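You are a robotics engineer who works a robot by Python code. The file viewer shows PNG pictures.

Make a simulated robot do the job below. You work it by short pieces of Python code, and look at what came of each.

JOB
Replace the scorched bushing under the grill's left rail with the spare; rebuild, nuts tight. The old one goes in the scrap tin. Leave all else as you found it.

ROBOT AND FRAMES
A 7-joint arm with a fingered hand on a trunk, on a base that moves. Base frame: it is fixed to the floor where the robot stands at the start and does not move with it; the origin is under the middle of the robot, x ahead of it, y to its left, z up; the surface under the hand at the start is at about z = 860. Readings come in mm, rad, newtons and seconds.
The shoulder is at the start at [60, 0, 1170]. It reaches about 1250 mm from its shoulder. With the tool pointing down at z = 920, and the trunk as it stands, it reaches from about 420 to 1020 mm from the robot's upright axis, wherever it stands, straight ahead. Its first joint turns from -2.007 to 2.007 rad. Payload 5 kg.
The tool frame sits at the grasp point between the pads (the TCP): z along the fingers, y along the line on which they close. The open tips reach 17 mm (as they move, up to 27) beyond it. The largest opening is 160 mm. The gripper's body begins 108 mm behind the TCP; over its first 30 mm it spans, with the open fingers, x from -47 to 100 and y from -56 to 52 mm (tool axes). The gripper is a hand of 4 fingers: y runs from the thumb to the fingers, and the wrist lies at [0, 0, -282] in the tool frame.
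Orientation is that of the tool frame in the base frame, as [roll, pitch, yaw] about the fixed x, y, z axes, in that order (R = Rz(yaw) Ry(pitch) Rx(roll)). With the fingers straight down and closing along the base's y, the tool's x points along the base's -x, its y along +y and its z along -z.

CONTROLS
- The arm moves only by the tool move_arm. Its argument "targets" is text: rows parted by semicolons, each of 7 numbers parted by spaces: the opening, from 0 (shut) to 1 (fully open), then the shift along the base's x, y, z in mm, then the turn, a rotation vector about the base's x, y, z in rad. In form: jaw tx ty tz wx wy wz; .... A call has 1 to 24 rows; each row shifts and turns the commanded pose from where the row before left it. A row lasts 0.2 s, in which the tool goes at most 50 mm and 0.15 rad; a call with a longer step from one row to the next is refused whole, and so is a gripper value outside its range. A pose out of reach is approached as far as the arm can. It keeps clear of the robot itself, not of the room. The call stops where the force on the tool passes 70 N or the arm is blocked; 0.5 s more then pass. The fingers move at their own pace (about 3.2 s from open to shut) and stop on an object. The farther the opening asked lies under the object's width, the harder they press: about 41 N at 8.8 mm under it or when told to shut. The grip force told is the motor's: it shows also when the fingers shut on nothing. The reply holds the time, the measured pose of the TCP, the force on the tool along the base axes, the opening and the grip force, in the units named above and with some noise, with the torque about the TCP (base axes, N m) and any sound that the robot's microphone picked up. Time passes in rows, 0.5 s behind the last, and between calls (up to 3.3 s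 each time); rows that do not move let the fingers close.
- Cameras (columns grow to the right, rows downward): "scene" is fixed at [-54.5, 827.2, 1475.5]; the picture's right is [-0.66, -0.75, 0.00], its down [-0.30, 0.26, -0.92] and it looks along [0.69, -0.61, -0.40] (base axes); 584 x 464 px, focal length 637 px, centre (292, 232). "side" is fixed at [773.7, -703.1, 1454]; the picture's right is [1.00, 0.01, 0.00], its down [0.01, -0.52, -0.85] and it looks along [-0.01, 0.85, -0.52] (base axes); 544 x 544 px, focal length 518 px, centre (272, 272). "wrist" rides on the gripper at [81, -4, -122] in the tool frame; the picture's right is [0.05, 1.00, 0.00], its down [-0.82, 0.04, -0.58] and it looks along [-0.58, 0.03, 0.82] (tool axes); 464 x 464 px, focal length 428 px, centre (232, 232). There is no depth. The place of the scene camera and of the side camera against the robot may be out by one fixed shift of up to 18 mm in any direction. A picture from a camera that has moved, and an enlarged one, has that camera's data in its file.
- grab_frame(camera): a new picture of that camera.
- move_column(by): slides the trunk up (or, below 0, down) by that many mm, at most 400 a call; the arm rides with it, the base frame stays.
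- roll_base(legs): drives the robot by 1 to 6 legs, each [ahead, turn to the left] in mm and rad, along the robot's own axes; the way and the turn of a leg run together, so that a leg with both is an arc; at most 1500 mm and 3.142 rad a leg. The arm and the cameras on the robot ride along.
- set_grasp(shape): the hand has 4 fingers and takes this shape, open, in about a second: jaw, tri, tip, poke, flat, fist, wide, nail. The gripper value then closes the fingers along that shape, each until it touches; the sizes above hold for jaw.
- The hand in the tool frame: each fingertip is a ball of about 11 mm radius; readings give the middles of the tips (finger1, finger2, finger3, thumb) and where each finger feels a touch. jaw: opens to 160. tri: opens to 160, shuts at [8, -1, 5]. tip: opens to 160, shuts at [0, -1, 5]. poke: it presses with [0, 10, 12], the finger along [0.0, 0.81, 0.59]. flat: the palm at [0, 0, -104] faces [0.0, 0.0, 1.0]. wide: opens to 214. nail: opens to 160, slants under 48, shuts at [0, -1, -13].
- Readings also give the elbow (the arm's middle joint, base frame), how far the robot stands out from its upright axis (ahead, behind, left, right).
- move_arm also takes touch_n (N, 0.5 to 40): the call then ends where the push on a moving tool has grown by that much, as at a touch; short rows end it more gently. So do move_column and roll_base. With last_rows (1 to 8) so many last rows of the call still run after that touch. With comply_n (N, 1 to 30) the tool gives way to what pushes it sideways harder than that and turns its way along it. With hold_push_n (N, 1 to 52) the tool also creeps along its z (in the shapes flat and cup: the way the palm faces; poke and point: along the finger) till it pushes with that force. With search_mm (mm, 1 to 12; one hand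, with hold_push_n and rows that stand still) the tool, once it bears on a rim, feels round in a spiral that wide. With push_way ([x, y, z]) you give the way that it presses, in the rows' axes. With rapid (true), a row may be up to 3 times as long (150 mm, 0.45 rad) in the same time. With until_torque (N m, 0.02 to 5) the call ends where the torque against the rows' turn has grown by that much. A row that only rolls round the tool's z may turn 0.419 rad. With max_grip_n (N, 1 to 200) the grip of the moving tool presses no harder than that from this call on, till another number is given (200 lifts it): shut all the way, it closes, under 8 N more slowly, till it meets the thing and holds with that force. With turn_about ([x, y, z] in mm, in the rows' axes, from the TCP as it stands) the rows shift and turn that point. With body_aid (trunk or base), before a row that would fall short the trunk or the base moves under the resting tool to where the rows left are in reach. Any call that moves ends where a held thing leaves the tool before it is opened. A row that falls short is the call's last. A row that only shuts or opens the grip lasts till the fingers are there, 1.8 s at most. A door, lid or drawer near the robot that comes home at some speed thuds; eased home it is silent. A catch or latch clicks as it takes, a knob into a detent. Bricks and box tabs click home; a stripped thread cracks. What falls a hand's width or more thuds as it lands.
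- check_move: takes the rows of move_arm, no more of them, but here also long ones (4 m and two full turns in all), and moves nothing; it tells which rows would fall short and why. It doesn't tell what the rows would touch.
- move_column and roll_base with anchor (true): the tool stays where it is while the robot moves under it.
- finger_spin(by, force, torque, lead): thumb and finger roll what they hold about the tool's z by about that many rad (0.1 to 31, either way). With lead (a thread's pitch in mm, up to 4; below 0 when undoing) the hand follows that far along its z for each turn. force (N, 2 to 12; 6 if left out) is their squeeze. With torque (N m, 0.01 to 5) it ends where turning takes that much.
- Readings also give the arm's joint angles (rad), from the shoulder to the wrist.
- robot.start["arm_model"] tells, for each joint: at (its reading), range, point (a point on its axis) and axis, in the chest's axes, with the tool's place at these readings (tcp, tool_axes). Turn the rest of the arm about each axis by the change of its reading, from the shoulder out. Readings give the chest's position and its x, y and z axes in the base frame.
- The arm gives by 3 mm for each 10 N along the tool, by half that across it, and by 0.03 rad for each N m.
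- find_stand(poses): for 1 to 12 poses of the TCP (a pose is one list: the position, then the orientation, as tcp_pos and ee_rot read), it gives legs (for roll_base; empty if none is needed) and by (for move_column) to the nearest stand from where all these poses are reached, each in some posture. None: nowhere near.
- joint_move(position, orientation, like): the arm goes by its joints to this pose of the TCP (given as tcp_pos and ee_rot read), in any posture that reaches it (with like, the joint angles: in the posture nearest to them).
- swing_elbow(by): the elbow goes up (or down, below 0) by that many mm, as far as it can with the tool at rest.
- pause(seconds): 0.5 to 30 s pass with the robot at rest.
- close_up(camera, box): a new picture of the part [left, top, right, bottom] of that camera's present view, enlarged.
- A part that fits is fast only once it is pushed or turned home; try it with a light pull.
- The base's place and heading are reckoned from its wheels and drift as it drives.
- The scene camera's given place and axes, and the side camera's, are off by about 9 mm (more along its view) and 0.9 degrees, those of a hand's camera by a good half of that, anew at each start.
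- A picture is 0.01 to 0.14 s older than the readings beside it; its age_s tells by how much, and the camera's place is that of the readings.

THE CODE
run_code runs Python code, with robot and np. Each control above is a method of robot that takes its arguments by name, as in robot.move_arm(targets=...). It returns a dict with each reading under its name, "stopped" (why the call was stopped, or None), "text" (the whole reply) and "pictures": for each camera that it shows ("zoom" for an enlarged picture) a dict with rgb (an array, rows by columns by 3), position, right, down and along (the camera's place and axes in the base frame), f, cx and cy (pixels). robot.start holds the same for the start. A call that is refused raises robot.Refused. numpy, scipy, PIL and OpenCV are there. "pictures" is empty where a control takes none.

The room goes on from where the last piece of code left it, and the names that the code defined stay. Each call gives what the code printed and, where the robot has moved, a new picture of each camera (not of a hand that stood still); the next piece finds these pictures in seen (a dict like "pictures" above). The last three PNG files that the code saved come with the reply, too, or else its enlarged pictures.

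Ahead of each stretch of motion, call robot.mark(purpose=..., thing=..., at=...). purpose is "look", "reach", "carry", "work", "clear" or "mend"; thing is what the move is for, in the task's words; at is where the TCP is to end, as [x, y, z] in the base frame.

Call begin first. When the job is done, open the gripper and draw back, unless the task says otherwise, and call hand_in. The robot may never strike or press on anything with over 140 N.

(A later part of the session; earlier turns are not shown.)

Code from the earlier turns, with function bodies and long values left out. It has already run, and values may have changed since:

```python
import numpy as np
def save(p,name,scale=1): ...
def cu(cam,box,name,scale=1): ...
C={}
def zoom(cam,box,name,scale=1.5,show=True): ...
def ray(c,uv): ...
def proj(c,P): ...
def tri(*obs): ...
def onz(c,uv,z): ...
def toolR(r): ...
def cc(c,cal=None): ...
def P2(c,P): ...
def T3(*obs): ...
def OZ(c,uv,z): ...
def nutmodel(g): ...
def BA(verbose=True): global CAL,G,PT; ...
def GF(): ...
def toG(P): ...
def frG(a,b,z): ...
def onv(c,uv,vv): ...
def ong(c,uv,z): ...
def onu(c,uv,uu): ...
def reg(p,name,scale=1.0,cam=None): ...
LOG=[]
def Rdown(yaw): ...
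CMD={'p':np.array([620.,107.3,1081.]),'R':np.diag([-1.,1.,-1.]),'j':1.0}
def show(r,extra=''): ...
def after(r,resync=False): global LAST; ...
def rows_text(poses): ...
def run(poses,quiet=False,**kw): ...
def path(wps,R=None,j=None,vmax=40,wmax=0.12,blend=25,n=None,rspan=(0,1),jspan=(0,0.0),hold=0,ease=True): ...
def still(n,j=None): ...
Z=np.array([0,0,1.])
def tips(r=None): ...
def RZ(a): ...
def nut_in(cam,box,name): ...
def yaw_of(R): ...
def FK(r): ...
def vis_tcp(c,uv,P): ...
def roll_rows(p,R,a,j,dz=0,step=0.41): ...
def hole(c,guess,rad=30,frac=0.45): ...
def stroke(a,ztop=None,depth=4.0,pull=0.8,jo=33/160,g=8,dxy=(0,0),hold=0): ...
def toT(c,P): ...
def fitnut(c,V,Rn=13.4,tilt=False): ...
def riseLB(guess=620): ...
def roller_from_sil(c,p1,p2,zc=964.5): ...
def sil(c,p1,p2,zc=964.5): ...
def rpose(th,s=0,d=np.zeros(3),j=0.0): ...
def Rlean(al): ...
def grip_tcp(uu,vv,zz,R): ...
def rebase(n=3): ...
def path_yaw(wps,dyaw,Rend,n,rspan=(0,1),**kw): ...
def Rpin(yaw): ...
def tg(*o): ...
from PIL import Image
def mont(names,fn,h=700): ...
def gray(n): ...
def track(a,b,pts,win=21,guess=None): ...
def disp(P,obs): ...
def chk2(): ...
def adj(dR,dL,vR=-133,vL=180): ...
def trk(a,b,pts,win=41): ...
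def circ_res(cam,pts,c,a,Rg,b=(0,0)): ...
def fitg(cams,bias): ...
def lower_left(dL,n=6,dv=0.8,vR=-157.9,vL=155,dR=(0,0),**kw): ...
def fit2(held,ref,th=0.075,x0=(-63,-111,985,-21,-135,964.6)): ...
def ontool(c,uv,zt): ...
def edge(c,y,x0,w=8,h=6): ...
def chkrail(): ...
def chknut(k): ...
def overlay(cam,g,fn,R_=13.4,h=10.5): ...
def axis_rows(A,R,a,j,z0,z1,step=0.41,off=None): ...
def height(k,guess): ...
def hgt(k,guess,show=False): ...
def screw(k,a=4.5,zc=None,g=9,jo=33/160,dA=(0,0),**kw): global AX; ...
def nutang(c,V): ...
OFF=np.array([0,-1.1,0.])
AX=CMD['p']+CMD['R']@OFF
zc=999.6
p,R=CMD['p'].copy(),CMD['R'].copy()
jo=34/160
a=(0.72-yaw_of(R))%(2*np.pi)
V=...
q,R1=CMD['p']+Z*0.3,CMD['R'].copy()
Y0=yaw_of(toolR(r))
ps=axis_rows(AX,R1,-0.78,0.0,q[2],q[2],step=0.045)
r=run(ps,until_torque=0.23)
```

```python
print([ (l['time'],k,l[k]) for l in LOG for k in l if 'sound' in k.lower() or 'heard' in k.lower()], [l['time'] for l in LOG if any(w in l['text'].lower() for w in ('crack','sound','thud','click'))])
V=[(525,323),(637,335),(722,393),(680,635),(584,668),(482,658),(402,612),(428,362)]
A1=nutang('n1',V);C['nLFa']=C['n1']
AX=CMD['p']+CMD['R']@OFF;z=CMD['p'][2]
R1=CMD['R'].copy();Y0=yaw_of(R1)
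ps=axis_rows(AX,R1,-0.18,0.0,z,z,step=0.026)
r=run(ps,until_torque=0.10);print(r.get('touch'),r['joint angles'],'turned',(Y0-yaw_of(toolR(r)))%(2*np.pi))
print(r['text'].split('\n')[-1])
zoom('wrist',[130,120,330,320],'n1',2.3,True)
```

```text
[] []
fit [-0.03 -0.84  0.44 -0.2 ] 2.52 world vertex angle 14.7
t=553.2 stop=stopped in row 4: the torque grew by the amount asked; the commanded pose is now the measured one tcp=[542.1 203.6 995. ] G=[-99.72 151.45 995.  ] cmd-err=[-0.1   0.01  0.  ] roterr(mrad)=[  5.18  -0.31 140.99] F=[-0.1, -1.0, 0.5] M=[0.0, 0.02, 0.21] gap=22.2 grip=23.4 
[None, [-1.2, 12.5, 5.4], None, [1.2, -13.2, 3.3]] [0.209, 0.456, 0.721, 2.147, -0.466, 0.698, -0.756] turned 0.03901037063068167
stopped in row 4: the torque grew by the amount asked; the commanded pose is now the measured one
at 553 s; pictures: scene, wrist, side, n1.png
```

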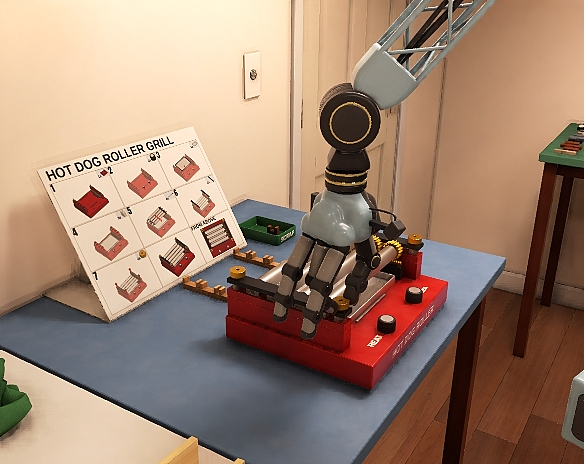

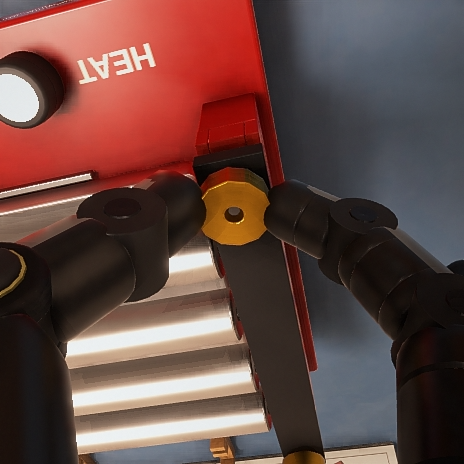

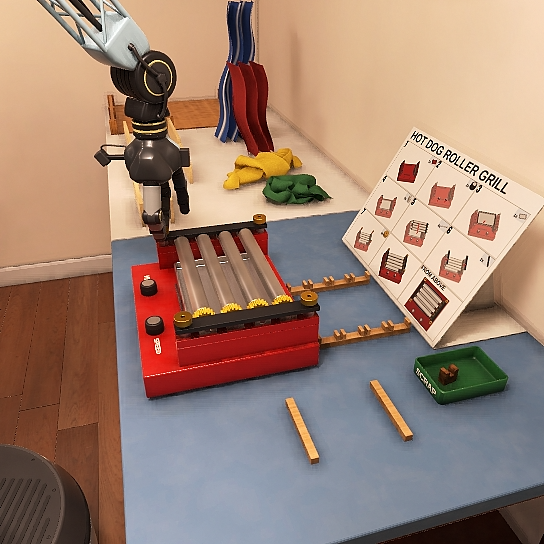

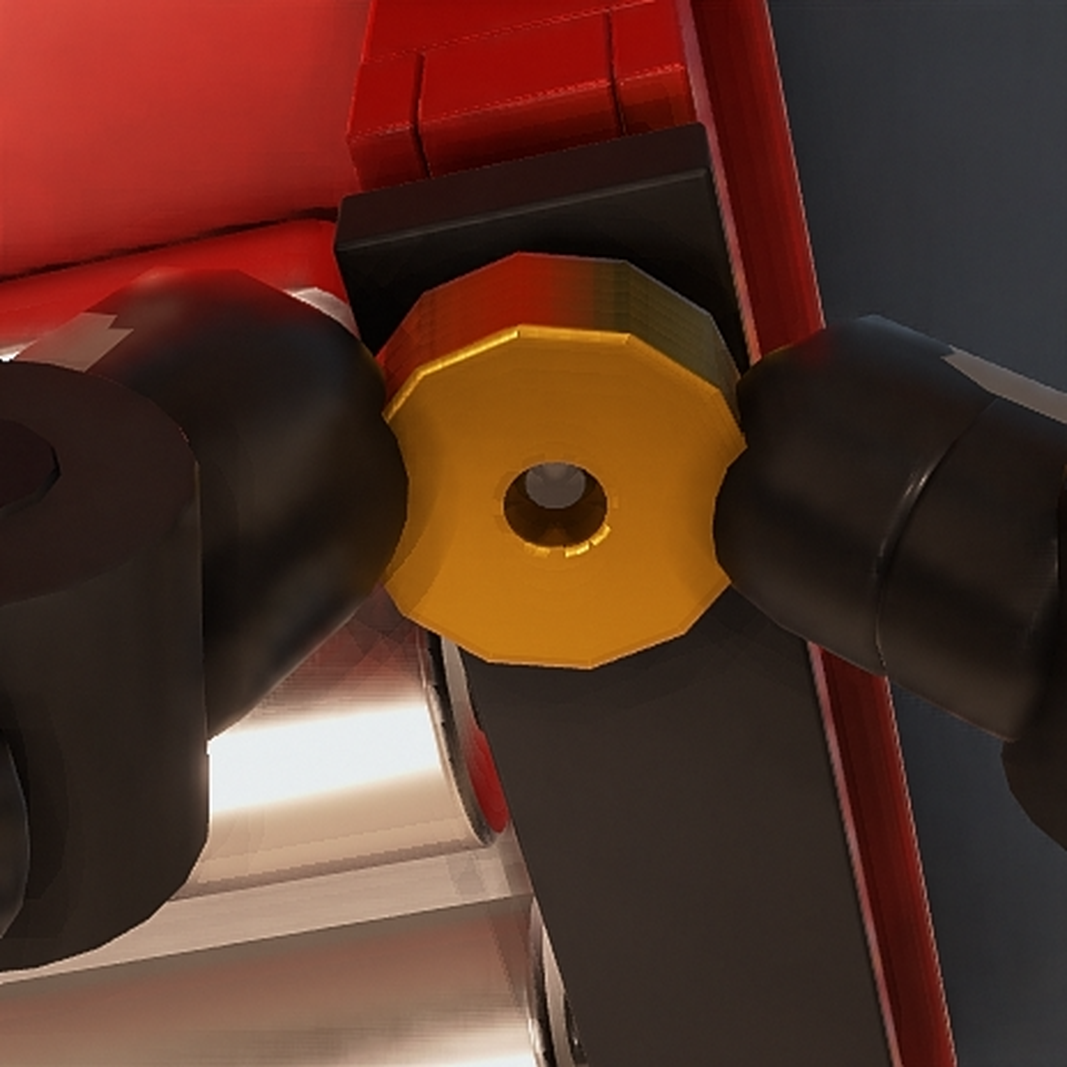

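```python
tp=np.array([500.,175.,1110.])
robot.mark(purpose='clear',thing='front nut',at=list(tp))
p,R=CMD['p'].copy(),CMD['R'].copy();jo=38/160
ps=[(p,R,jo),(p+Z*4,R,jo),(p+Z*13,R,jo),(p+Z*28,R,jo)]
for f in (0.2,0.45,0.7,0.88,0.97,1.0):
    a=p+Z*28;b=p+Z*85
    q=(1-f)**2*a+2*f*(1-f)*b+f*f*tp
    ps.append((q,R,1.0))
ps+=[(tp,R,1.0)]*2
r=run(ps,max_grip_n=200)
zoom('side',[115,165,205,255],'d8f',2,False);h=hole('d8f',(566,767));print('LF',h,onv('d8f',h,150.5))
zoom('side',[225,165,315,255],'d9',2,False);h=hole('d9',(417,624));print('LB',h,onv('d9',h,150.5))
zoom('scene',[215,200,455,390],'f1',2,True)
zoom('side',[120,200,520,480],'f2',2,True)
zoom('scene',[220,255,360,345],'f3',2,True)
```

```text
t=557.1 stop=None tcp=[ 501.6  174.9 1109.8] G=[-146.75  135.55 1109.8 ] cmd-err=[ 1.6 -0.1 -0.2] roterr(mrad)=[-1.01  0.99 -8.  ] F=[-0.7, 0.3, 0.0] M=[0.0, 0.0, -0.01] gap=158.7 grip=0.1 
LF [566.29 767.35] [-98.17 150.5  993.19]
LB [417.33 624.75] [ 98.42 150.5  992.99]
at 557 s; pictures: scene, wrist, side, f1.png, f2.png, f3.png
```

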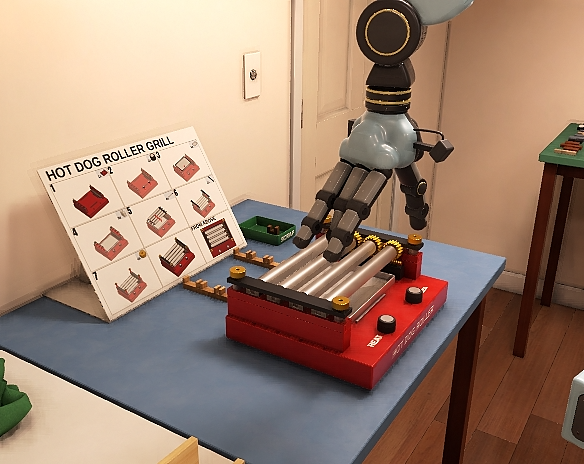

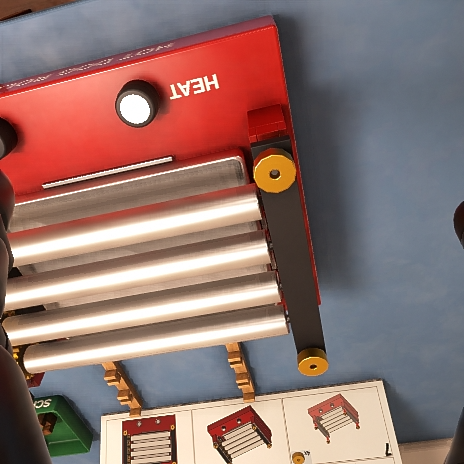

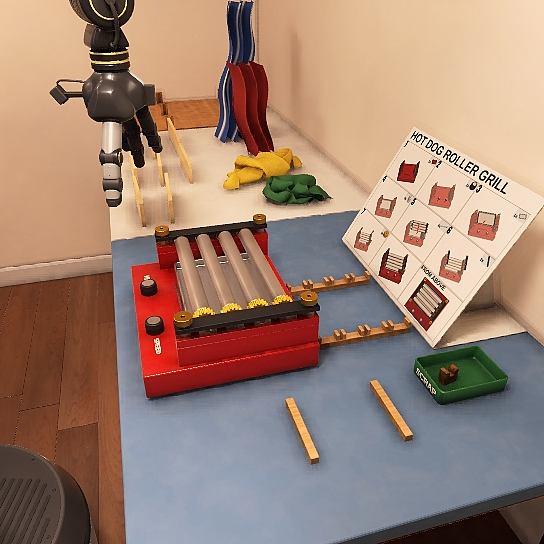

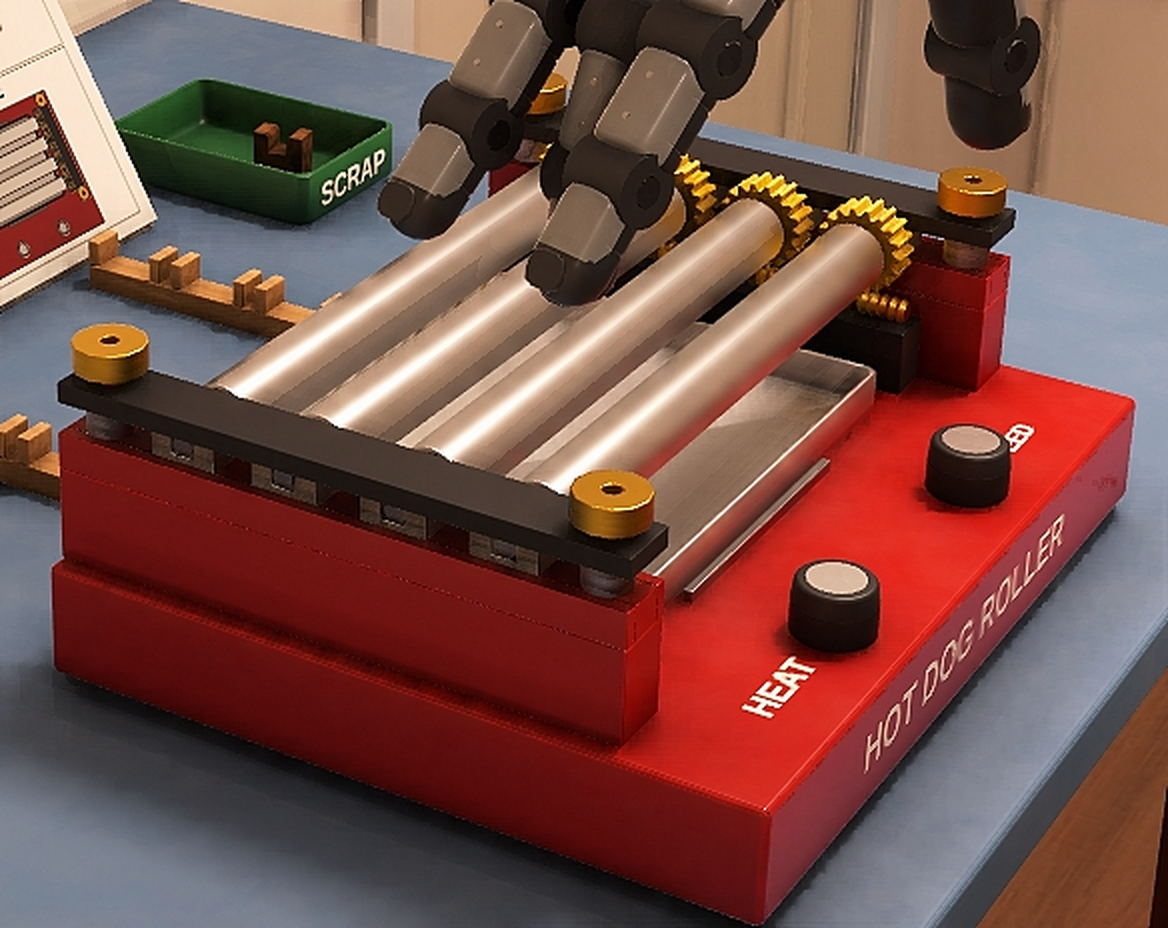

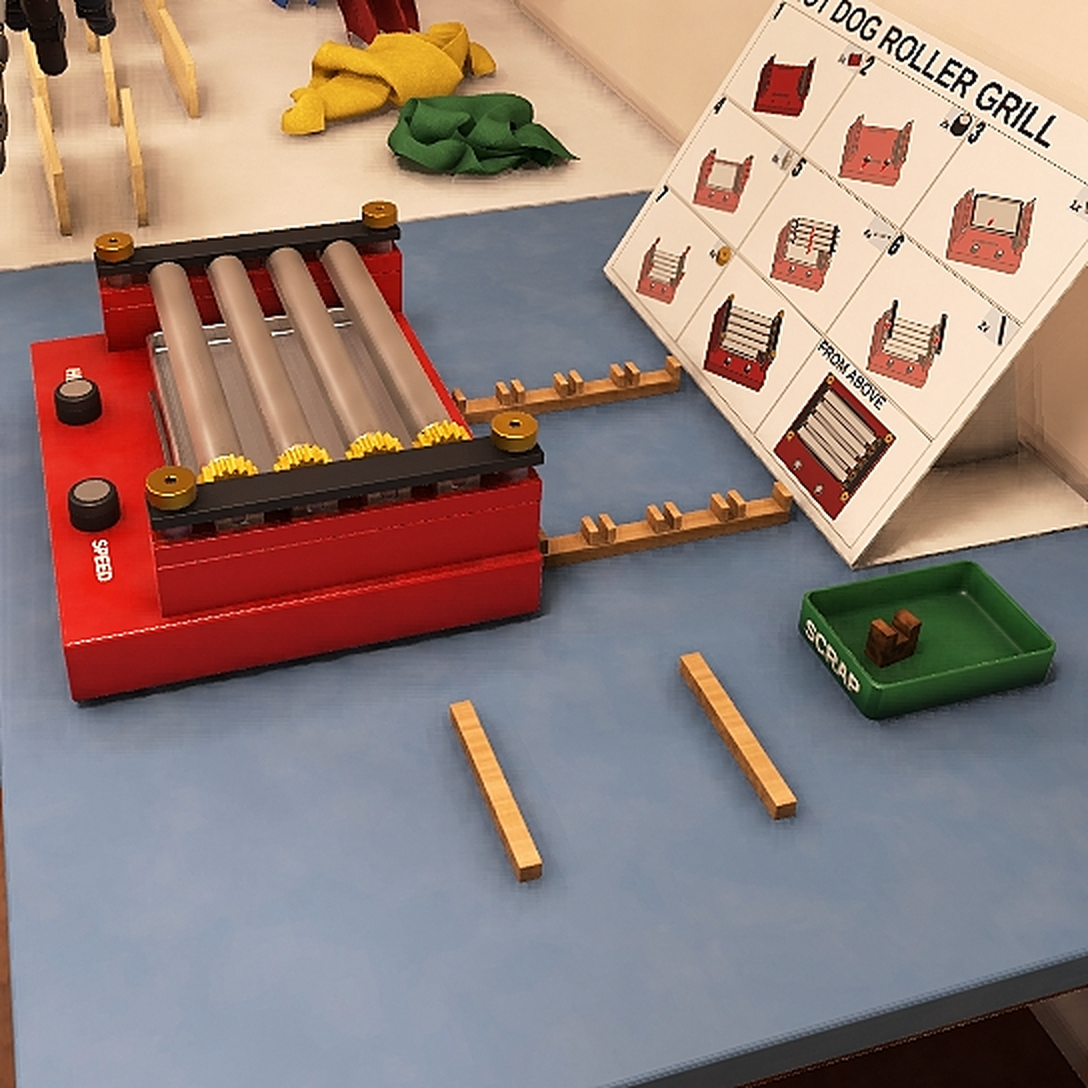

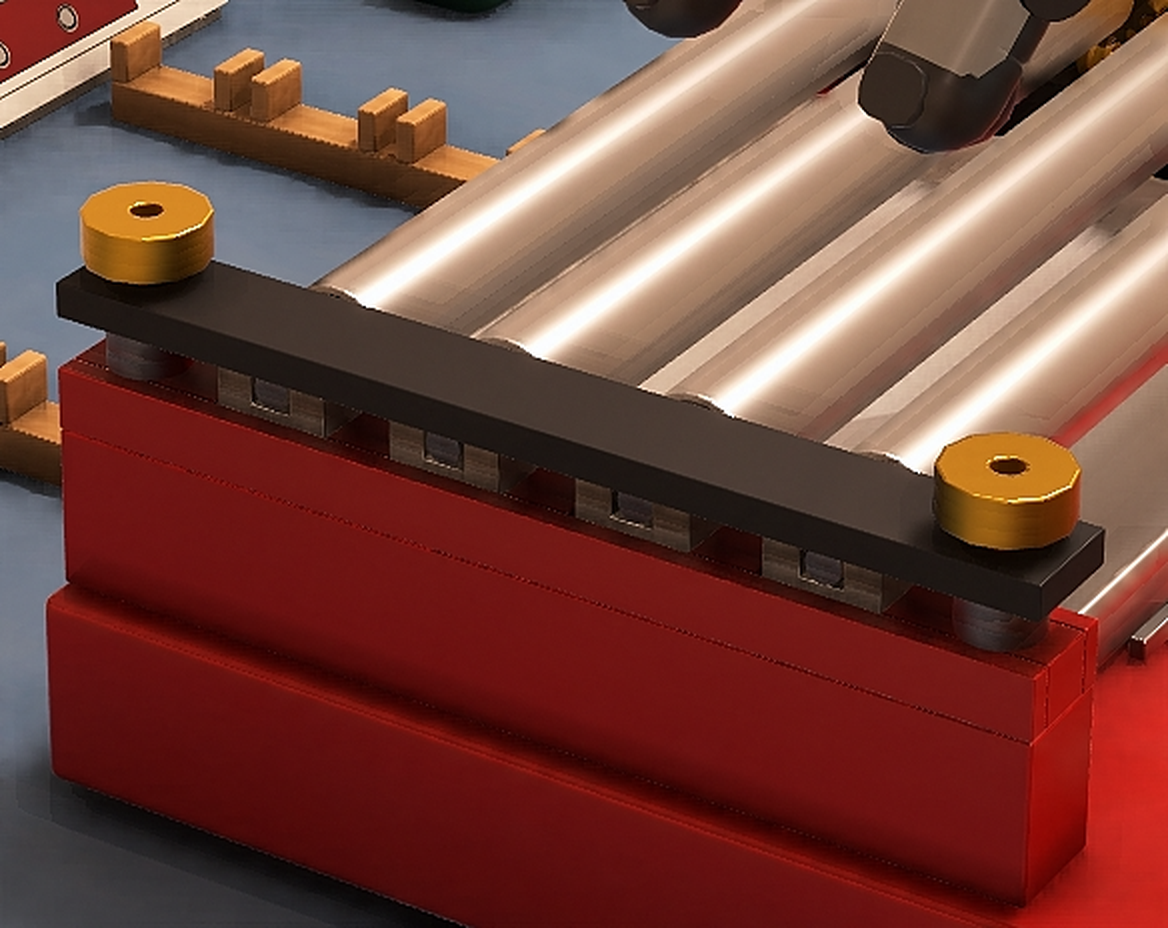

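```python
for cam,fn in (('scene','m1.png'),('side','m2.png')):
    a=robot.start['pictures'][cam]['rgb'];b=robot.grab_frame(camera=cam)['pictures'][cam]['rgb']
    d=np.clip(np.abs(a.astype(int)-b.astype(int)).sum(2)*2,0,255).astype(np.uint8)
    Image.fromarray(np.hstack([a,b,np.stack([d]*3,2)])).save(fn)
zoom('side',[165,285,325,350],'f4',2,True)
```

```text
at 557 s; pictures: m1.png, m2.png, f4.png
```

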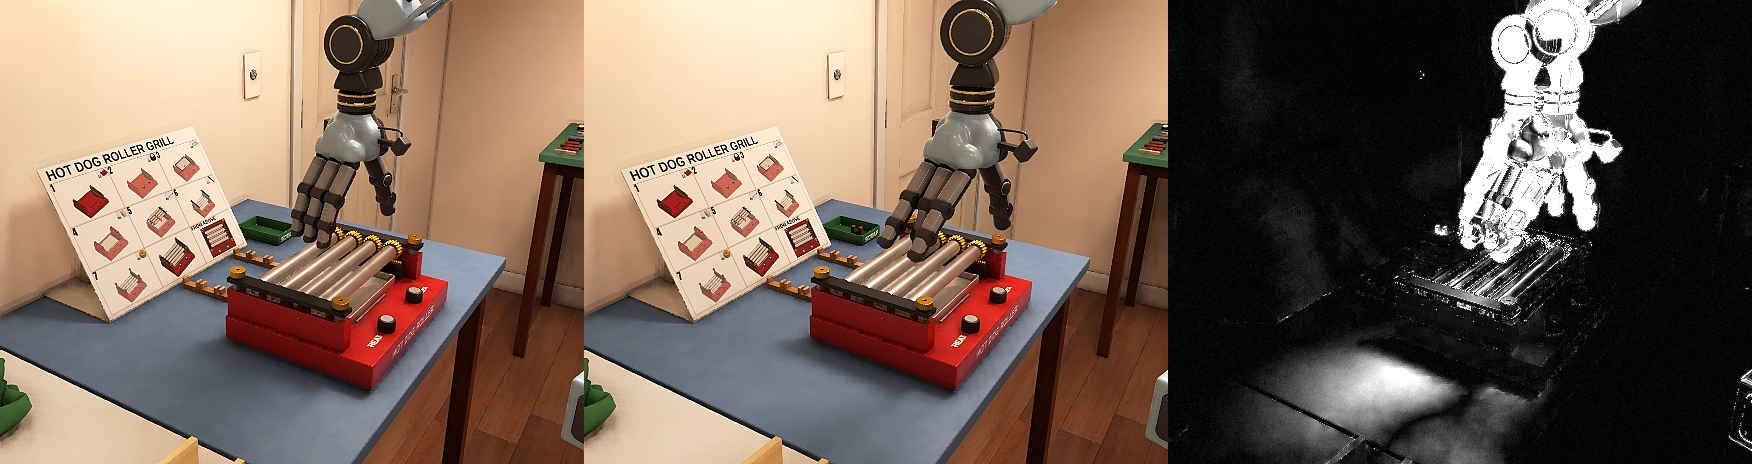

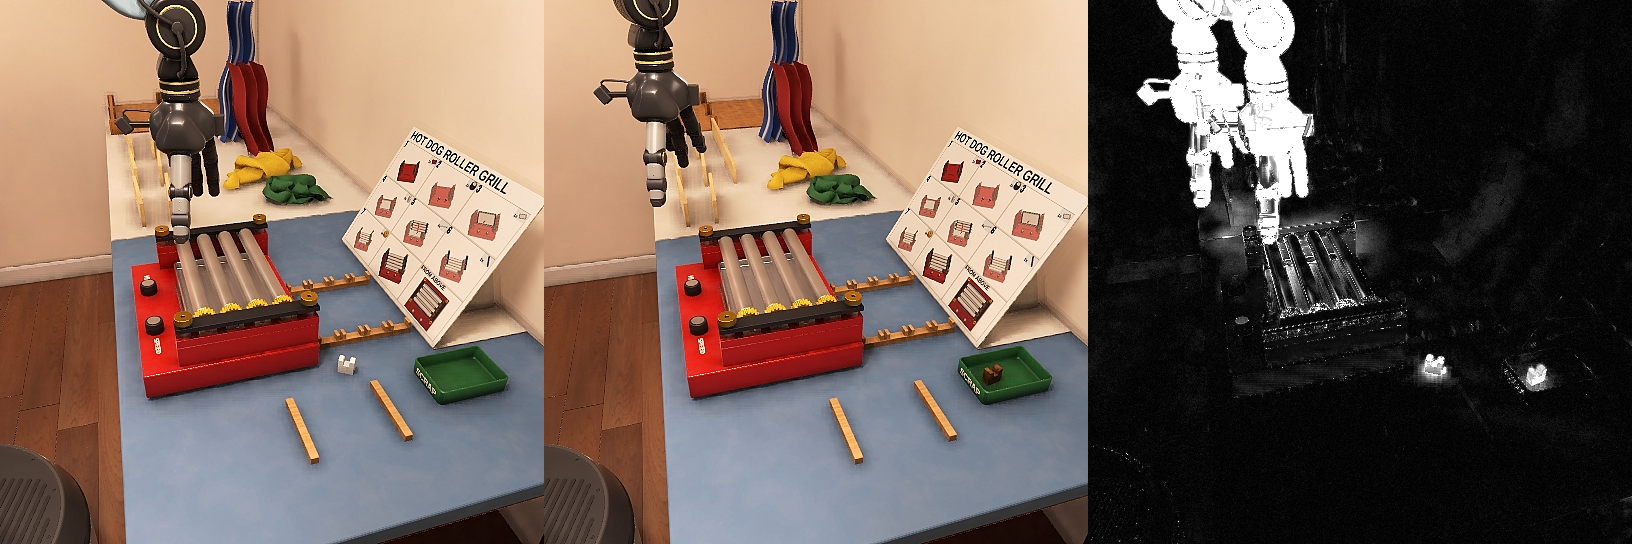

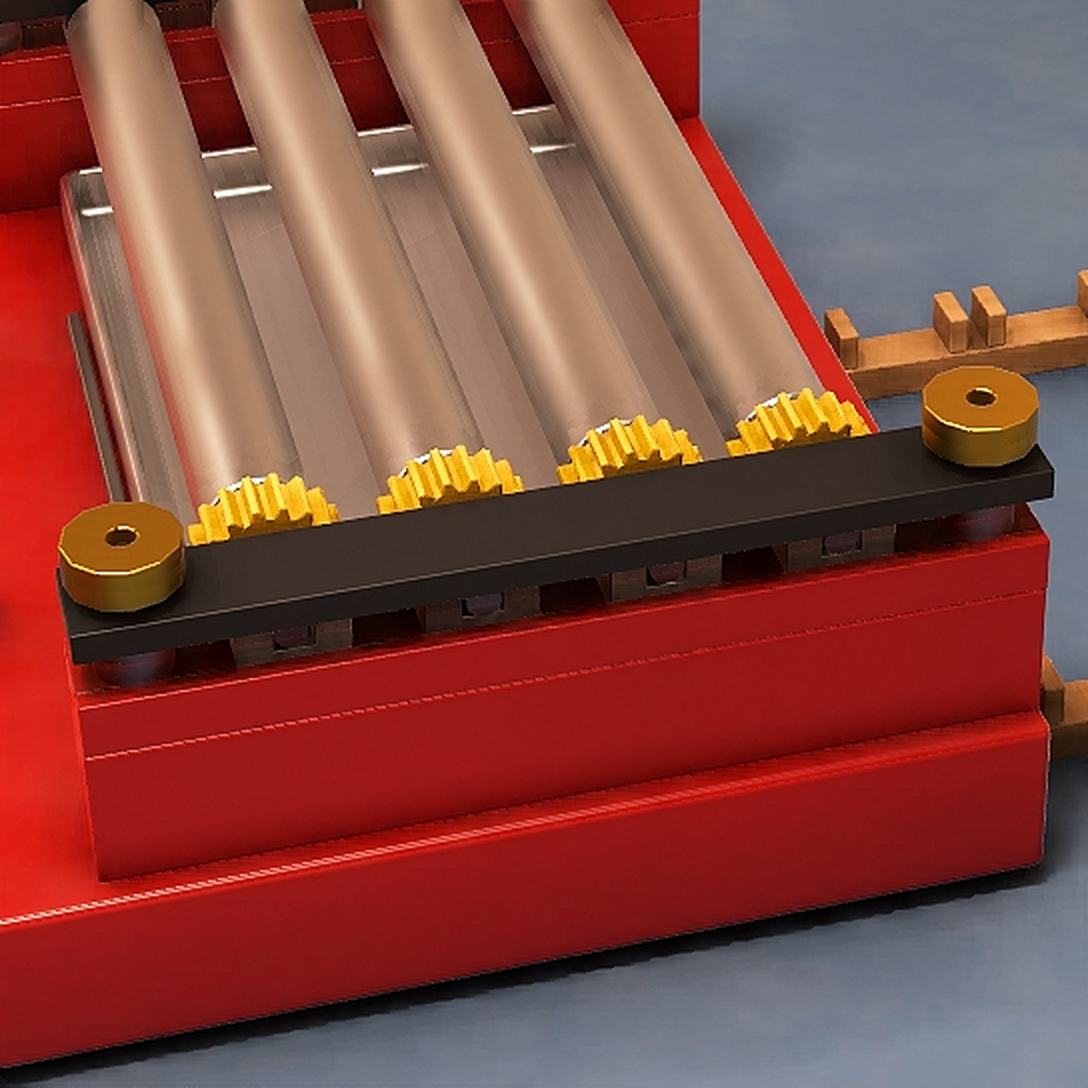

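Request:
hand_in()

```text
Handed in.
```

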